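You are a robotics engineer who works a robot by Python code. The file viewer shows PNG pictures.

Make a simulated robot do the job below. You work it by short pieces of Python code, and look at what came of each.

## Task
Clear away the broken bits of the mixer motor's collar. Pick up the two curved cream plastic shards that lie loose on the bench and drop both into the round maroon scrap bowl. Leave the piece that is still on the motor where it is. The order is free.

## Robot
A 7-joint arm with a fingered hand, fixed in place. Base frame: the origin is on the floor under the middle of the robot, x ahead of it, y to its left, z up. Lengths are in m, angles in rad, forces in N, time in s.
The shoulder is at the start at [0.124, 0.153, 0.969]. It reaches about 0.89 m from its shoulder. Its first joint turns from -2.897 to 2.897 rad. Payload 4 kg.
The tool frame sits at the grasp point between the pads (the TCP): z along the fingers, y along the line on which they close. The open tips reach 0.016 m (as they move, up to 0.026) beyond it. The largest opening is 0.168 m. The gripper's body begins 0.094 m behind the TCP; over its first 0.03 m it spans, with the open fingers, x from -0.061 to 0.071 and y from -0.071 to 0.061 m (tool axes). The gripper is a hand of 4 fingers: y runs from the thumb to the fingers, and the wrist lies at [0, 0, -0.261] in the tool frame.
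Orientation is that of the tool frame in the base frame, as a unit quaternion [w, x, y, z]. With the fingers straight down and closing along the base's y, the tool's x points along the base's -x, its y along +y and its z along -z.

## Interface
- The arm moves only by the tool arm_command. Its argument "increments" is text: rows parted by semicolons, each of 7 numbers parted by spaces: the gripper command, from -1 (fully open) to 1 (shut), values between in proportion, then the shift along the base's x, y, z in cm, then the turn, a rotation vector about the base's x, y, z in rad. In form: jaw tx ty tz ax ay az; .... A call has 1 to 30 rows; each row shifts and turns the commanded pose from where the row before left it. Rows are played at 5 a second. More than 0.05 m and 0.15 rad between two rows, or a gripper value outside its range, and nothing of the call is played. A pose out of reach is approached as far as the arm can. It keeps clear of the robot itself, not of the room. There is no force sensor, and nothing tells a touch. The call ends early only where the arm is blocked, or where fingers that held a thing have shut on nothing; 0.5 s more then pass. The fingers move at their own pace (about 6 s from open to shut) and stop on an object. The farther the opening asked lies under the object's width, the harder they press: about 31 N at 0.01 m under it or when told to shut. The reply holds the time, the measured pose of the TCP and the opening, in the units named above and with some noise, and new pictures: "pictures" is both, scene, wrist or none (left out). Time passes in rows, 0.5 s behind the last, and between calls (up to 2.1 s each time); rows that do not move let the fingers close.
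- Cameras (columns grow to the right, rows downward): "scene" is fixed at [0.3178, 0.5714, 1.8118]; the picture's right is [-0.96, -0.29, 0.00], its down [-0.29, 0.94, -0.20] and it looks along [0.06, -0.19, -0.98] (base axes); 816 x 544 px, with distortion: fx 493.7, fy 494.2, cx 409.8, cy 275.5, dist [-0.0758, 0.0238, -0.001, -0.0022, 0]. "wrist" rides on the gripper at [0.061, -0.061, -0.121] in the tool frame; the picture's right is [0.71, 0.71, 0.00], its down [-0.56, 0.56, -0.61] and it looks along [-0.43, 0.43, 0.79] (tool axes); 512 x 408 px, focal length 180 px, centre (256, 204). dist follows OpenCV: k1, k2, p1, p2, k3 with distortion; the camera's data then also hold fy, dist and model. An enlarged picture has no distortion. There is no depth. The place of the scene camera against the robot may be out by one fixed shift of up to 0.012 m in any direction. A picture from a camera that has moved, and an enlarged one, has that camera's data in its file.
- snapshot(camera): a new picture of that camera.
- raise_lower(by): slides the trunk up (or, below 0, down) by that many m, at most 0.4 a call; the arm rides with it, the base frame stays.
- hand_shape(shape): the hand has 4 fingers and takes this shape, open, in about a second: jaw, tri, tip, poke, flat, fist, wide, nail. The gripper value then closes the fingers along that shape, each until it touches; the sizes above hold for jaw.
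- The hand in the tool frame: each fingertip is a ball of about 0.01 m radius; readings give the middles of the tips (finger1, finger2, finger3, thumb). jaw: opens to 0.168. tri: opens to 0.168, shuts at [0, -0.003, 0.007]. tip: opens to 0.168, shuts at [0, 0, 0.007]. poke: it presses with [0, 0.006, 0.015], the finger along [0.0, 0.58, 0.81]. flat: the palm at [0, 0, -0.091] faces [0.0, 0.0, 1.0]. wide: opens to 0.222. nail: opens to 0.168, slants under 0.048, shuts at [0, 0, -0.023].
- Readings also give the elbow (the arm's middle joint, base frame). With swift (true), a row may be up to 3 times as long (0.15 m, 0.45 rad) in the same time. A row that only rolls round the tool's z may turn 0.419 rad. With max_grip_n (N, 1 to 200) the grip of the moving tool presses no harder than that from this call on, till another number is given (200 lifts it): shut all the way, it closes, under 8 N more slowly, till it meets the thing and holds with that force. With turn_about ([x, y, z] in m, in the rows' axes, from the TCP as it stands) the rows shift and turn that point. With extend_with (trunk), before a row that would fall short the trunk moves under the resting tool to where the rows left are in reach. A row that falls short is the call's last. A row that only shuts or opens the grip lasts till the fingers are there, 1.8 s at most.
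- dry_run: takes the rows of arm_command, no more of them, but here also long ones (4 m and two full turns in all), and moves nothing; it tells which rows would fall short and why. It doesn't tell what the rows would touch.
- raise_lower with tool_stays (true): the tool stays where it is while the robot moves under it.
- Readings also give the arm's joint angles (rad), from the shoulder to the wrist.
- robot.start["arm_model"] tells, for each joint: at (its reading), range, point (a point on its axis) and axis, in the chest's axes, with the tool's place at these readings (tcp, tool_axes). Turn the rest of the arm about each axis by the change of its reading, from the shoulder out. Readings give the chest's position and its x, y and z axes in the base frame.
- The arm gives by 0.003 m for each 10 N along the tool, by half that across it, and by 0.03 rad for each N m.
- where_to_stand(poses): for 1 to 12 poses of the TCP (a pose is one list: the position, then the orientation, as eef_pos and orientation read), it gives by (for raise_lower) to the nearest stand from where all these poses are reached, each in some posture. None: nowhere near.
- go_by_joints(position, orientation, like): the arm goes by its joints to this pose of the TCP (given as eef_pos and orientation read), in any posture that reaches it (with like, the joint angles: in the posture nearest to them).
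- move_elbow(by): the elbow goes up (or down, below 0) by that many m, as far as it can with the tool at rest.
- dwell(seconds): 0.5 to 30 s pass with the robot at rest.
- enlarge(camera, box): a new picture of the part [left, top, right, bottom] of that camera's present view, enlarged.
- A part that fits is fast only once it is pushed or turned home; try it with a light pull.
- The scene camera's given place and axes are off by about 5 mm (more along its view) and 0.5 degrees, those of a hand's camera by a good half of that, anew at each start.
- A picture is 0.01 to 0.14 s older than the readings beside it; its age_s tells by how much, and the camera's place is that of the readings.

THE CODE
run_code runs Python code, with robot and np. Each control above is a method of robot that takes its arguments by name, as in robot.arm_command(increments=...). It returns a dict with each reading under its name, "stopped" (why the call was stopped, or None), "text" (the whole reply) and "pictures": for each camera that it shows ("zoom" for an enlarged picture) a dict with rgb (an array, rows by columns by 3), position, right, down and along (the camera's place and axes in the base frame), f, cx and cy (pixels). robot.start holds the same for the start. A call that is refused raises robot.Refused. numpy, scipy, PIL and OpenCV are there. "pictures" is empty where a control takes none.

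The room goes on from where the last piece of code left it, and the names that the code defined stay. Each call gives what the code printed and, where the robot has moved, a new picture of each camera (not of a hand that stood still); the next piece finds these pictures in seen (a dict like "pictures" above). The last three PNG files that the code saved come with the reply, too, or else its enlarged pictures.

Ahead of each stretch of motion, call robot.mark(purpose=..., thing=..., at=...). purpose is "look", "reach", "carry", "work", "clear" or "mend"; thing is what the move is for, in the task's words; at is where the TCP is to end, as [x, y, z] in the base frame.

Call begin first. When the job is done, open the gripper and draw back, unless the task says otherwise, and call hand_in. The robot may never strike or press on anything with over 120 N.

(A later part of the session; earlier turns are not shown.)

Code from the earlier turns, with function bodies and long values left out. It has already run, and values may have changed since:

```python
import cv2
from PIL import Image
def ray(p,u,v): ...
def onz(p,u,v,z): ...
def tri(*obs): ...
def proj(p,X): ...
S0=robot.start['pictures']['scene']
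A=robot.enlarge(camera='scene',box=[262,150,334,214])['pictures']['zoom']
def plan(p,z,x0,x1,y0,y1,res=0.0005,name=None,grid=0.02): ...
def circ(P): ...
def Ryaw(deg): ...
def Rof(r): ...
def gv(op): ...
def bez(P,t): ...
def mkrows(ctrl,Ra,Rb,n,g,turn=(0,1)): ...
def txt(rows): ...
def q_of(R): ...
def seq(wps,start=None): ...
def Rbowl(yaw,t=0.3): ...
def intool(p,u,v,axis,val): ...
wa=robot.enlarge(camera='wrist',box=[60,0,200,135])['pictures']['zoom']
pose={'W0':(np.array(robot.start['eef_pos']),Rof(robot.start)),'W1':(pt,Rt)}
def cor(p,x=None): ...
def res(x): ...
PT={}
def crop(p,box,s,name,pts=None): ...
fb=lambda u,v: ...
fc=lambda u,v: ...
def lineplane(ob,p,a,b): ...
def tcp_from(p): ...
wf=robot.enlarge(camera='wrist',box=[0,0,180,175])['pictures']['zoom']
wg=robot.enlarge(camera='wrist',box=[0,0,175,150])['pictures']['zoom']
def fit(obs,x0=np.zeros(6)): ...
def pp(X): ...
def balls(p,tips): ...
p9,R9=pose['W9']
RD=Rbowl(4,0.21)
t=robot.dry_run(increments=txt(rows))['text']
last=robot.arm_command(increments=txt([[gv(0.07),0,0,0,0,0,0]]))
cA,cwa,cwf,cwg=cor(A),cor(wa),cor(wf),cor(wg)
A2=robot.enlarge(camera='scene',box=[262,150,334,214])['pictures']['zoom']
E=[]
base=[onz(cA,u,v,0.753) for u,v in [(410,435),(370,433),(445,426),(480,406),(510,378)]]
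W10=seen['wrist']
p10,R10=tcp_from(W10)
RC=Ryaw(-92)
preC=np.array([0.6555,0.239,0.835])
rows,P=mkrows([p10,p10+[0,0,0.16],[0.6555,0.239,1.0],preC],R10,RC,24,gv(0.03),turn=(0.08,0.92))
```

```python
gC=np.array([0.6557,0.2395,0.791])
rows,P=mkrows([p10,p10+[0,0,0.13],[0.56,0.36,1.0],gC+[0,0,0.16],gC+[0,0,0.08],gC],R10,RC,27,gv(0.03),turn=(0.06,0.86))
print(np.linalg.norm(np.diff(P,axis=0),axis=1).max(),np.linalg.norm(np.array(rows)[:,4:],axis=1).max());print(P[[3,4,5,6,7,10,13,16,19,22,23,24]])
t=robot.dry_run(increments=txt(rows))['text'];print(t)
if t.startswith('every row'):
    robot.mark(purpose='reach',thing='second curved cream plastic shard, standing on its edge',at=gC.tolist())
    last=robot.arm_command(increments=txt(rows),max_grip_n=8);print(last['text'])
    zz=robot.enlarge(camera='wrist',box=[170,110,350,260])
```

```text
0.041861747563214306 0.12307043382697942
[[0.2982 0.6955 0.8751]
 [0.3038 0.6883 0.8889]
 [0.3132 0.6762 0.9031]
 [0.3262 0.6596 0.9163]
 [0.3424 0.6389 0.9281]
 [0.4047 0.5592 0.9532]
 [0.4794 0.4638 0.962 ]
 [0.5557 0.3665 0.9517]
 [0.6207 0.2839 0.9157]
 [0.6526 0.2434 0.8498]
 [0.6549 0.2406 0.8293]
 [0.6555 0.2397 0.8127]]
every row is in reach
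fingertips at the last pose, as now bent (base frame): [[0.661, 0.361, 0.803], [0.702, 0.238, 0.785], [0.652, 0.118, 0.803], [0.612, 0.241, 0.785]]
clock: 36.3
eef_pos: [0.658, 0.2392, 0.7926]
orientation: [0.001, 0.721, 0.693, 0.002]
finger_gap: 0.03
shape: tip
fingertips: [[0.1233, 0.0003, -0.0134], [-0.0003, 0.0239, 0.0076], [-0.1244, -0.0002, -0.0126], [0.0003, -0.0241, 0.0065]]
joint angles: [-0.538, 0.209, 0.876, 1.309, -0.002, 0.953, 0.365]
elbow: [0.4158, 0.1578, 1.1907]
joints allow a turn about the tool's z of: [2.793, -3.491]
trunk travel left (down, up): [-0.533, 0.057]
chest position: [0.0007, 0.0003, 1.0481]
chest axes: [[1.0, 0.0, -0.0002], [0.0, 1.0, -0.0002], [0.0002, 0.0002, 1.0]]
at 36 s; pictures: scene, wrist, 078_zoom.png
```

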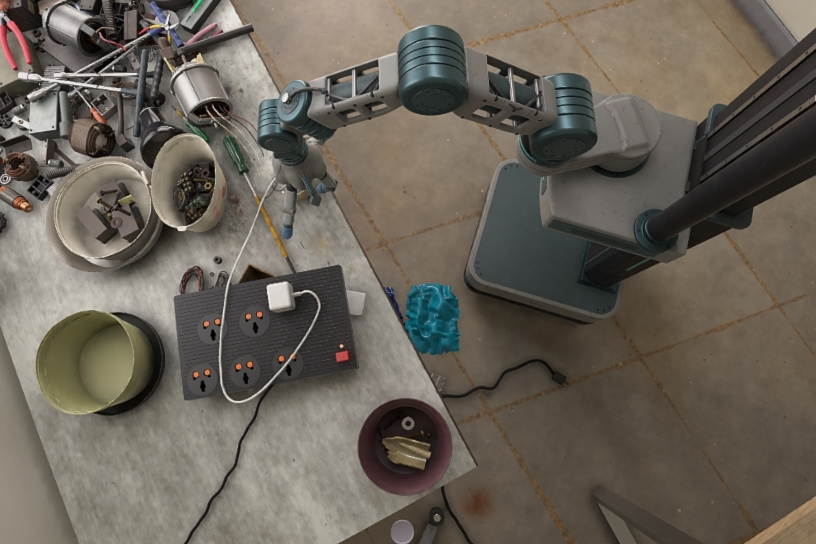

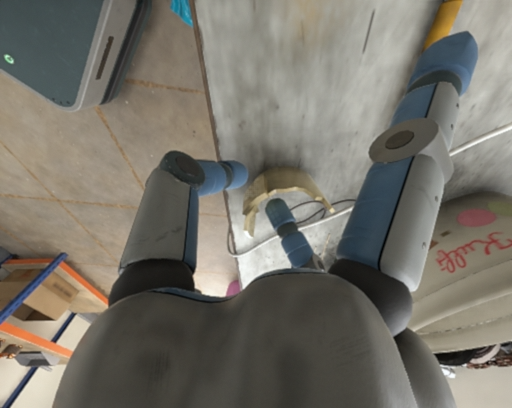

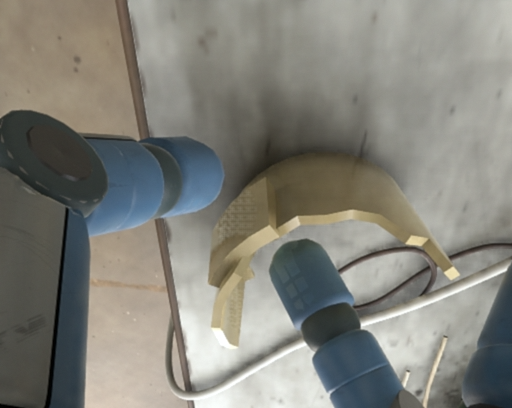

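```python
last=robot.arm_command(increments=txt([[1,-0.1,0,0,0,0,0],[1,0,0,0,0,0,0]]),max_grip_n=5);print(last['text'])
wp=robot.enlarge(camera='wrist',box=[190,130,350,260])['pictures']['zoom']
crop(wp,(0,0,512,408),2,'a.png')
```

```text
clock: 37.1
eef_pos: [0.6564, 0.2408, 0.7922]
orientation: [0.001, 0.721, 0.693, 0.002]
finger_gap: 0.0108
shape: tip
fingertips: [[0.1233, 0.0003, -0.0134], [-0.0002, 0.0146, 0.007], [-0.1244, -0.0002, -0.0126], [-0.0004, -0.0148, 0.0068]]
joint angles: [-0.538, 0.209, 0.873, 1.316, -0.002, 0.948, 0.365]
elbow: [0.4144, 0.1544, 1.1877]
joints allow a turn about the tool's z of: [2.793, -3.491]
trunk travel left (down, up): [-0.533, 0.057]
chest position: [0.0006, 0.0003, 1.0481]
chest axes: [[1.0, 0.0, -0.0001], [0.0, 1.0, -0.0002], [0.0001, 0.0002, 1.0]]
at 37 s; pictures: scene, wrist, a.png
```

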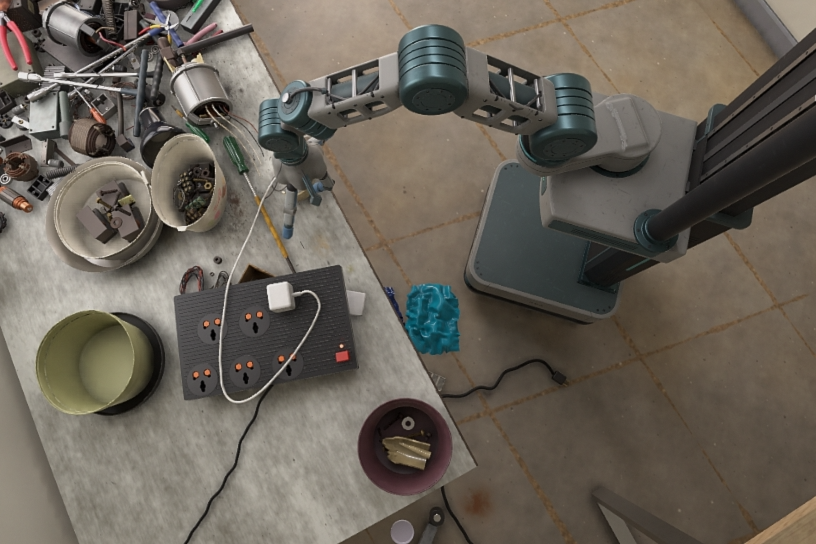

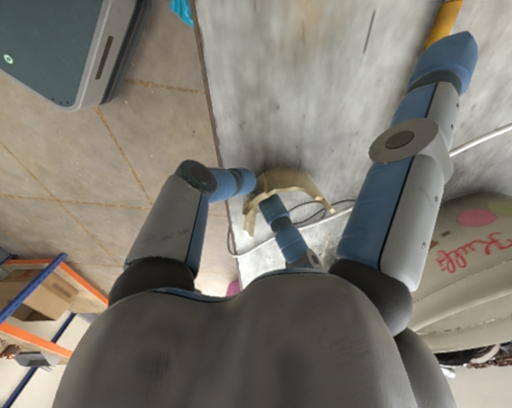

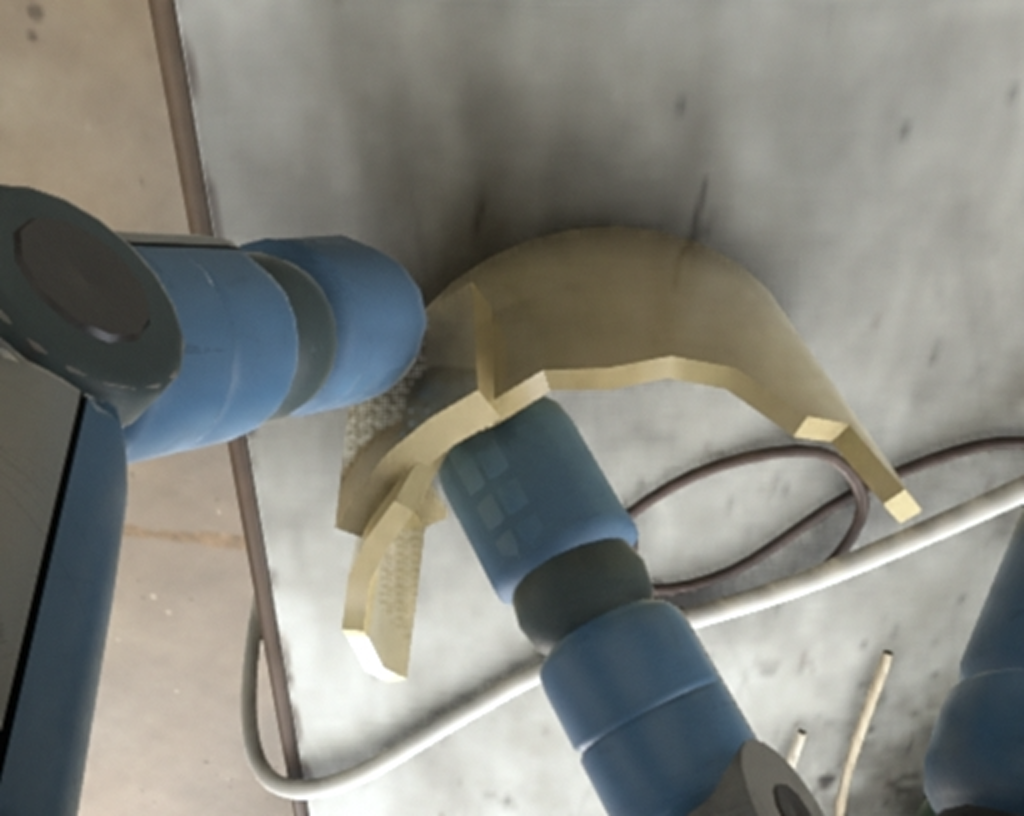

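```python
last=robot.arm_command(increments=txt([[1,0,0,0,0,0,0]]),max_grip_n=5);print(last['clock'],last['finger_gap'],last['fingertips'])
wq=robot.enlarge(camera='wrist',box=[190,130,350,260])['pictures']['zoom'];crop(wq,(0,0,512,408),2,'a.png')
robot.mark(purpose='carry',thing='second curved cream plastic shard, to the maroon scrap bowl',at=[0.285,0.69,0.875])
p=np.array(last['eef_pos'])
rows,P=mkrows([p,p+[0,0,0.05]],RC,RC,6,1)
last=robot.arm_command(increments=txt(rows),max_grip_n=5);print(last['text'])
wr=robot.enlarge(camera='wrist',box=[190,130,350,260])['pictures']['zoom'];crop(wr,(0,0,512,408),2,'b.png')
```

```text
37.9 0.0049 [[0.1171, 0.0002, -0.0059], [-0.0001, 0.0132, 0.0065], [-0.1148, 0.0003, -0.006], [-0.0007, -0.0121, 0.0071]]
clock: 39.5
eef_pos: [0.6551, 0.2393, 0.8419]
orientation: [0.002, 0.721, 0.693, 0.003]
finger_gap: 0.0056
shape: tip
fingertips: [[0.1029, -0.0001, 0.0033], [-0.0001, 0.0132, 0.0065], [-0.1018, -0.0001, 0.0029], [-0.0007, -0.0121, 0.0071]]
joint angles: [-0.569, 0.251, 0.782, 1.292, -0.002, 1.063, 0.354]
elbow: [0.3992, 0.156, 1.2101]
joints allow a turn about the tool's z of: [2.793, -3.491]
trunk travel left (down, up): [-0.533, 0.057]
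chest position: [0.0005, 0.0003, 1.0482]
chest axes: [[1.0, 0.0, 0.0], [0.0, 1.0, -0.0002], [0.0, 0.0002, 1.0]]
at 40 s; pictures: scene, wrist, a.png, b.png
```

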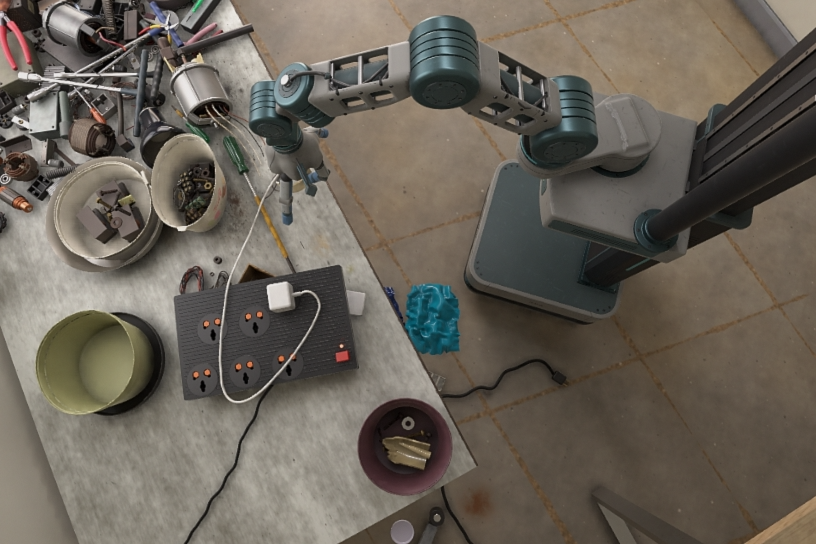

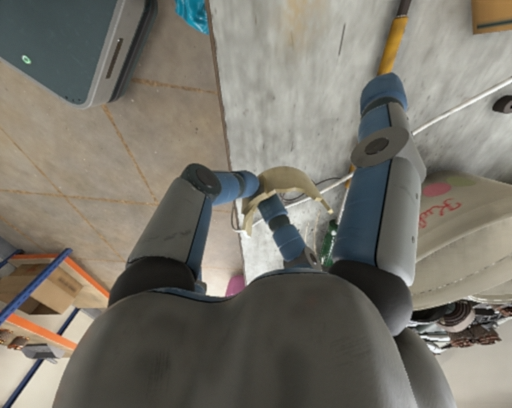

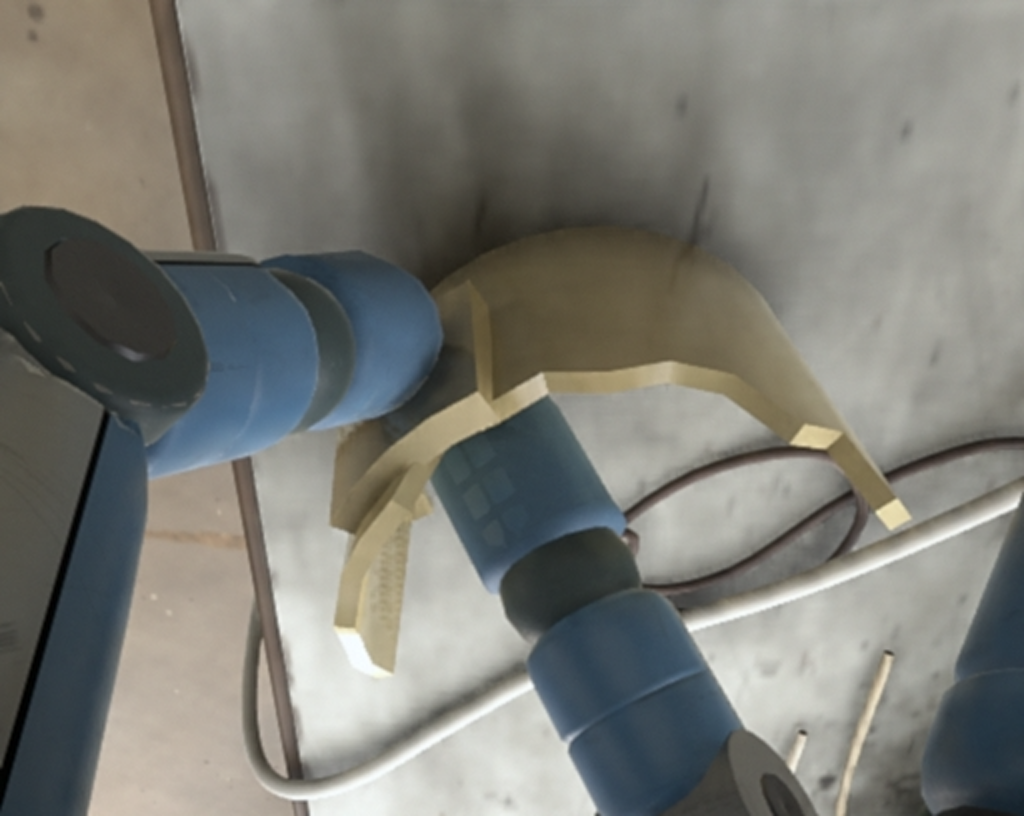

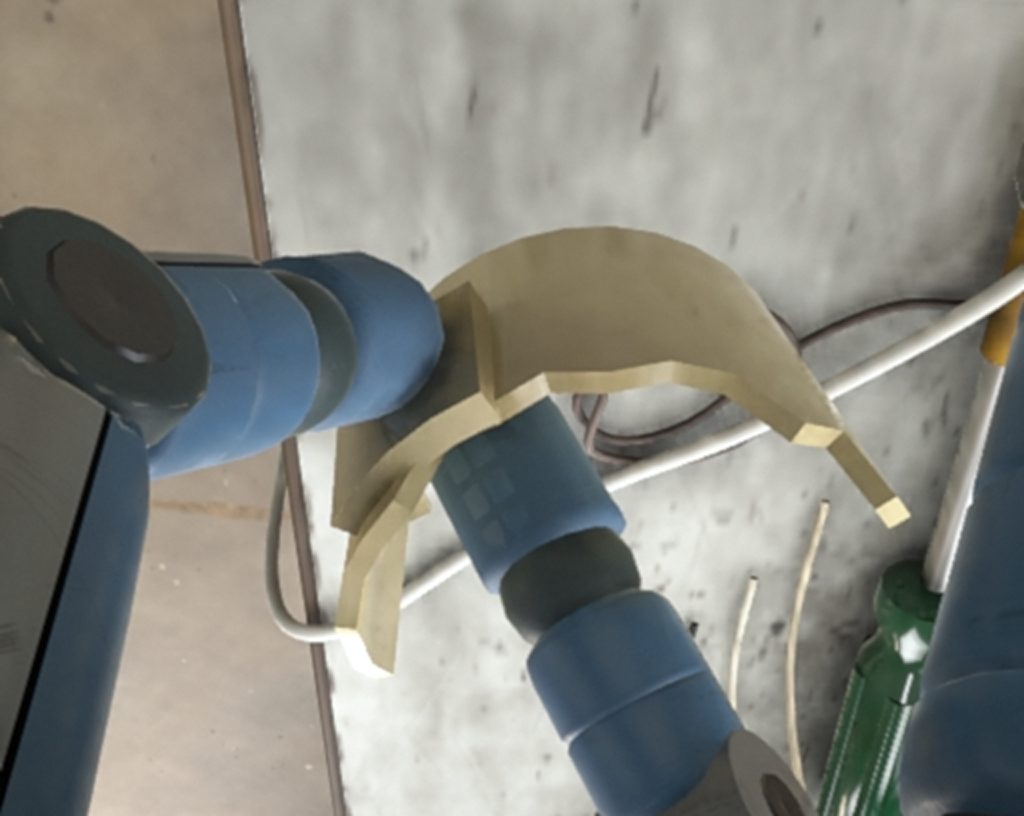

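```python
p,R=tcp_from(seen['wrist']);RD2=Rbowl(-40,0.19);e=np.array([0.283,0.670,0.867])
rows,P=mkrows([p,p+[0,0,0.11],[0.54,0.45,0.97],e+[0,0,0.12],e],R,RD2,24,1,turn=(0.08,0.92))
print(np.linalg.norm(np.diff(P,axis=0),axis=1).max());print(P[[4,6,8,10,12,14,16,17,18,19,20,21]])
t=robot.dry_run(increments=txt(rows))['text'];print(t)
if t.startswith('every row'):
    last=robot.arm_command(increments=txt(rows),max_grip_n=5);print(last['text'])
```

```text
0.042666875434449573
[[0.6491 0.2517 0.8813]
 [0.6263 0.2865 0.9118]
 [0.589  0.3382 0.9341]
 [0.5412 0.3992 0.9485]
 [0.4868 0.4635 0.9557]
 [0.43   0.5262 0.9559]
 [0.3755 0.5826 0.9483]
 [0.3507 0.6071 0.9414]
 [0.3285 0.6284 0.932 ]
 [0.3099 0.6458 0.9202]
 [0.2959 0.6586 0.906 ]
 [0.2874 0.6662 0.8909]]
every row is in reach
fingertips at the last pose, as now bent (base frame): [[0.203, 0.737, 0.865], [0.291, 0.681, 0.864], [0.36, 0.605, 0.865], [0.275, 0.663, 0.859]]
clock: 44.6
eef_pos: [0.2814, 0.6704, 0.8677]
orientation: [0.033, 0.344, 0.934, 0.087]
finger_gap: 0.0056
shape: tip
fingertips: [[0.1025, 0.0, 0.0029], [-0.0001, 0.0132, 0.0065], [-0.1018, -0.0001, 0.0029], [-0.0007, -0.0121, 0.0071]]
joint angles: [-1.155, -0.188, 0.84, 1.115, 0.162, 1.014, 0.332]
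elbow: [0.1747, 0.3665, 1.1988]
joints allow a turn about the tool's z of: [2.793, -3.316]
trunk travel left (down, up): [-0.533, 0.057]
chest position: [0.0005, 0.0004, 1.0482]
chest axes: [[1.0, 0.0, 0.0], [0.0, 1.0, -0.0002], [0.0, 0.0002, 1.0]]
at 45 s; pictures: scene, wrist
```

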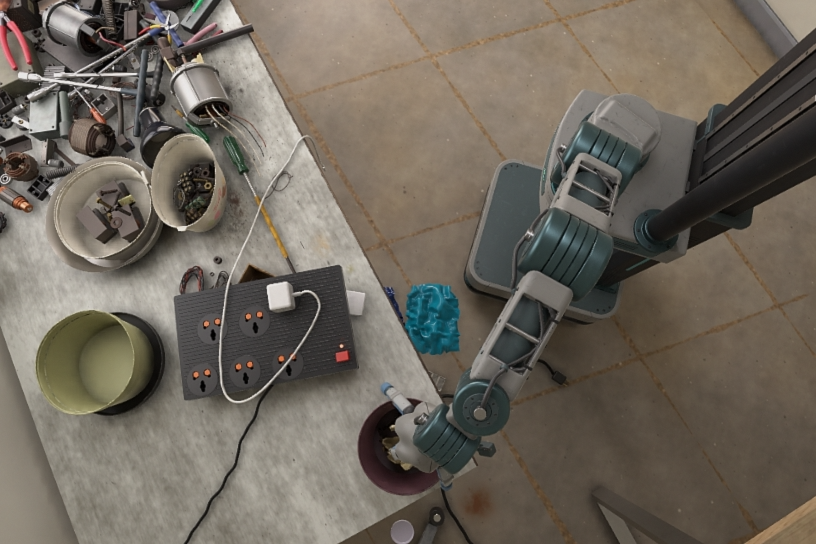

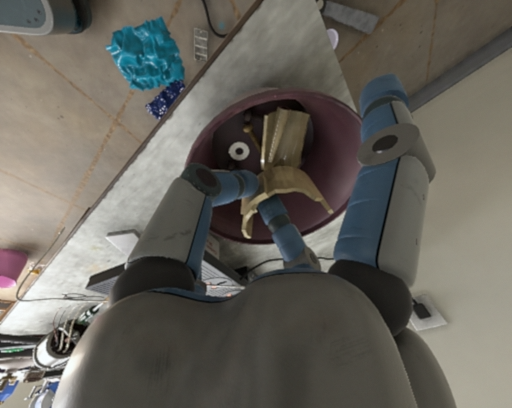

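```python
e2=np.array([0.245,0.53,1.0])
robot.mark(purpose='clear',thing='second curved cream plastic shard, let go into the maroon scrap bowl',at=e2.tolist())
p,R=tcp_from(seen['wrist'])
rows,P=mkrows([p,p+[0,0,0.11],e2],R,Ryaw(-40),11,-1)
last=robot.arm_command(increments=txt([[gv(0.04),0,0,0,0,0,0]]+rows));print(last['text'])
```

```text
clock: 48.3
eef_pos: [0.2432, 0.531, 1.0019]
orientation: [-0.001, 0.34, 0.941, 0.003]
finger_gap: 0.1674
shape: tip
fingertips: [[0.1238, 0.0002, -0.0128], [-0.0001, 0.0927, 0.007], [-0.1242, 0.0002, -0.0134], [0.0003, -0.0926, 0.007]]
joint angles: [-1.126, -0.157, 0.284, 1.506, -0.005, 1.346, 0.412]
elbow: [0.1616, 0.2529, 1.2886]
joints allow a turn about the tool's z of: [2.793, -4.712]
trunk travel left (down, up): [-0.533, 0.057]
chest position: [0.0004, 0.0003, 1.0482]
chest axes: [[1.0, 0.0, 0.0001], [0.0, 1.0, -0.0002], [-0.0001, 0.0002, 1.0]]
at 48 s; pictures: scene, wrist
```

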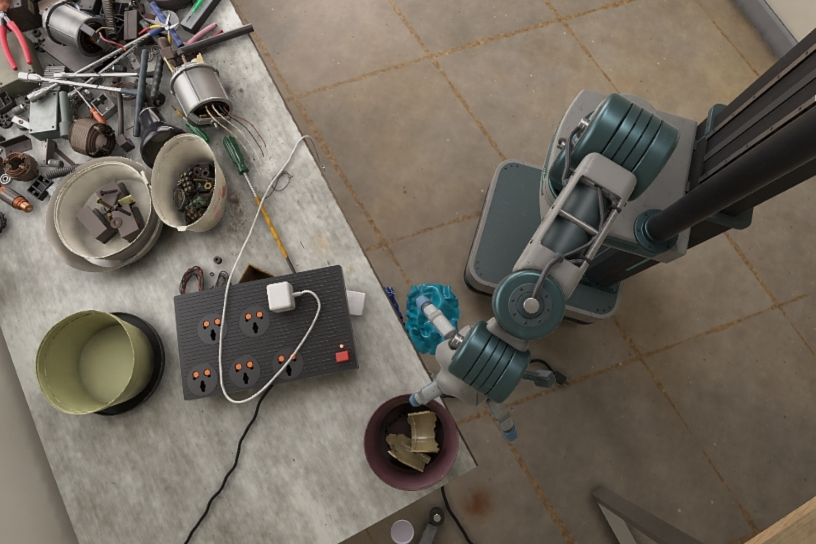

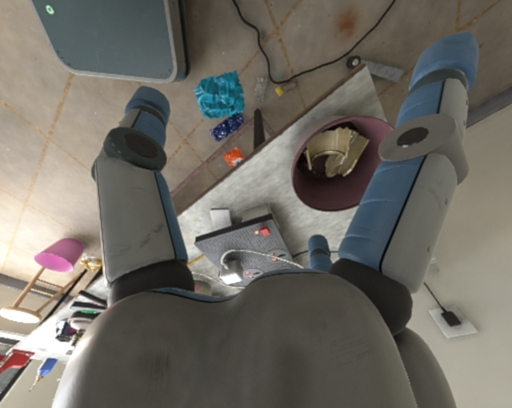

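```python
F=robot.enlarge(camera='scene',box=[335,375,485,525])['pictures']['zoom'];F['tag']='S'
Image.fromarray(F['rgb']).save('a.png')
wz=robot.enlarge(camera='wrist',box=[270,90,420,225])['pictures']['zoom'];wz['tag']='WF';pose['WF']=tcp_from(wz)
crop(wz,(0,0,512,408),2,'b.png')
SF=robot.snapshot(camera='scene')['pictures']['scene']
a=cv2.GaussianBlur(S0['rgb'].astype(np.float32),(0,0),1);b=cv2.GaussianBlur(SF['rgb'].astype(np.float32),(0,0),1)
df=np.clip(np.abs(a-b*a[:,:300].mean()/b[:,:300].mean())*5,0,255).astype(np.uint8)
Image.fromarray(np.hstack([SF['rgb'][:,:500],df[:,:500]])).save('c.png')
print('change since last picture in bowl region',np.abs(cv2.GaussianBlur(seen['scene']['rgb'].astype(np.float32),(0,0),1)-b)[390:495,360:462].mean())
```

```text
change since last picture in bowl region 0.34275958
at 48 s; pictures: a.png, b.png, c.png
```

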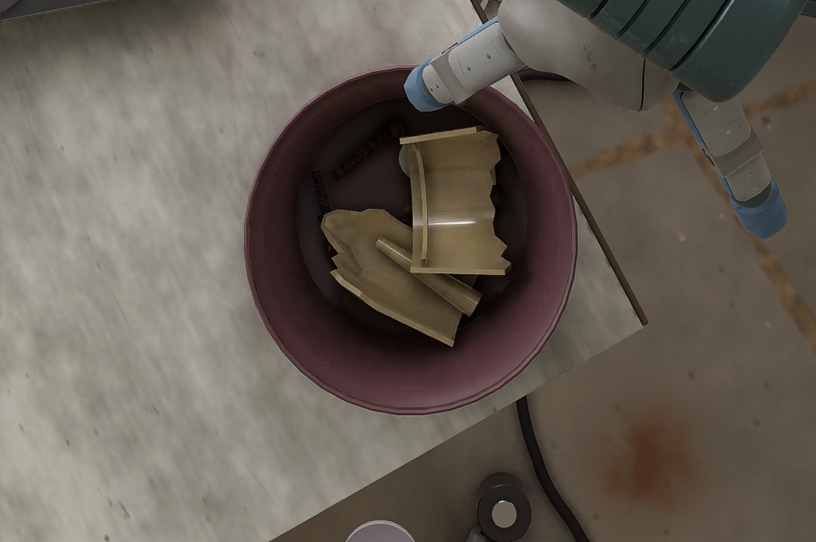

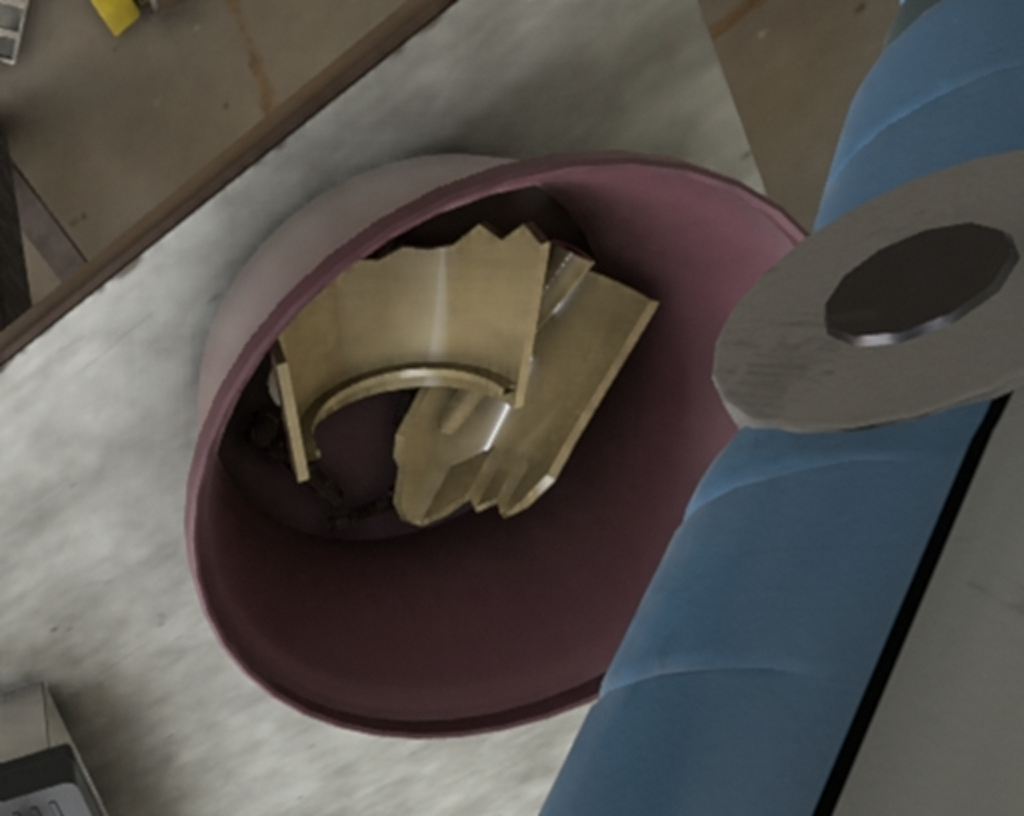

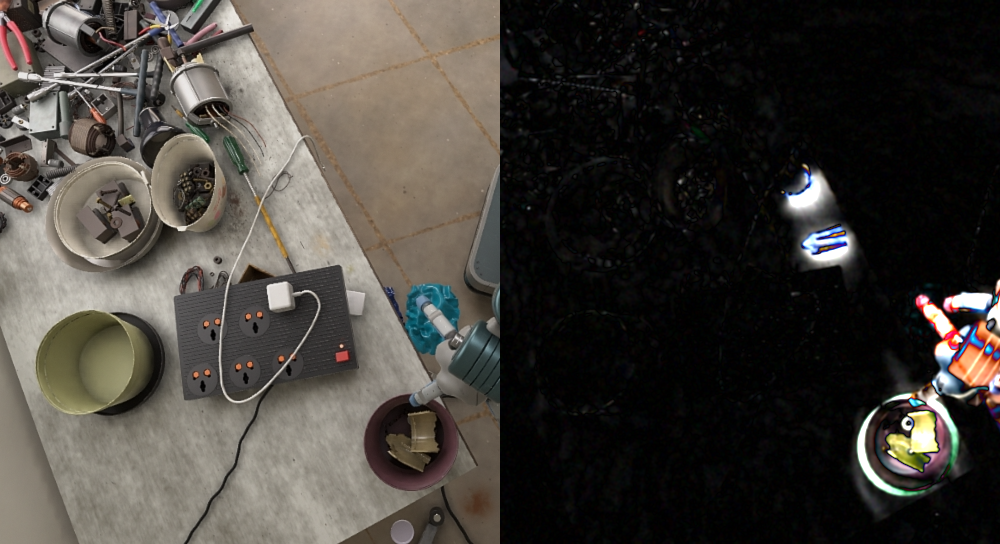

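Request:
hand_in()

```text
Handed in.
```

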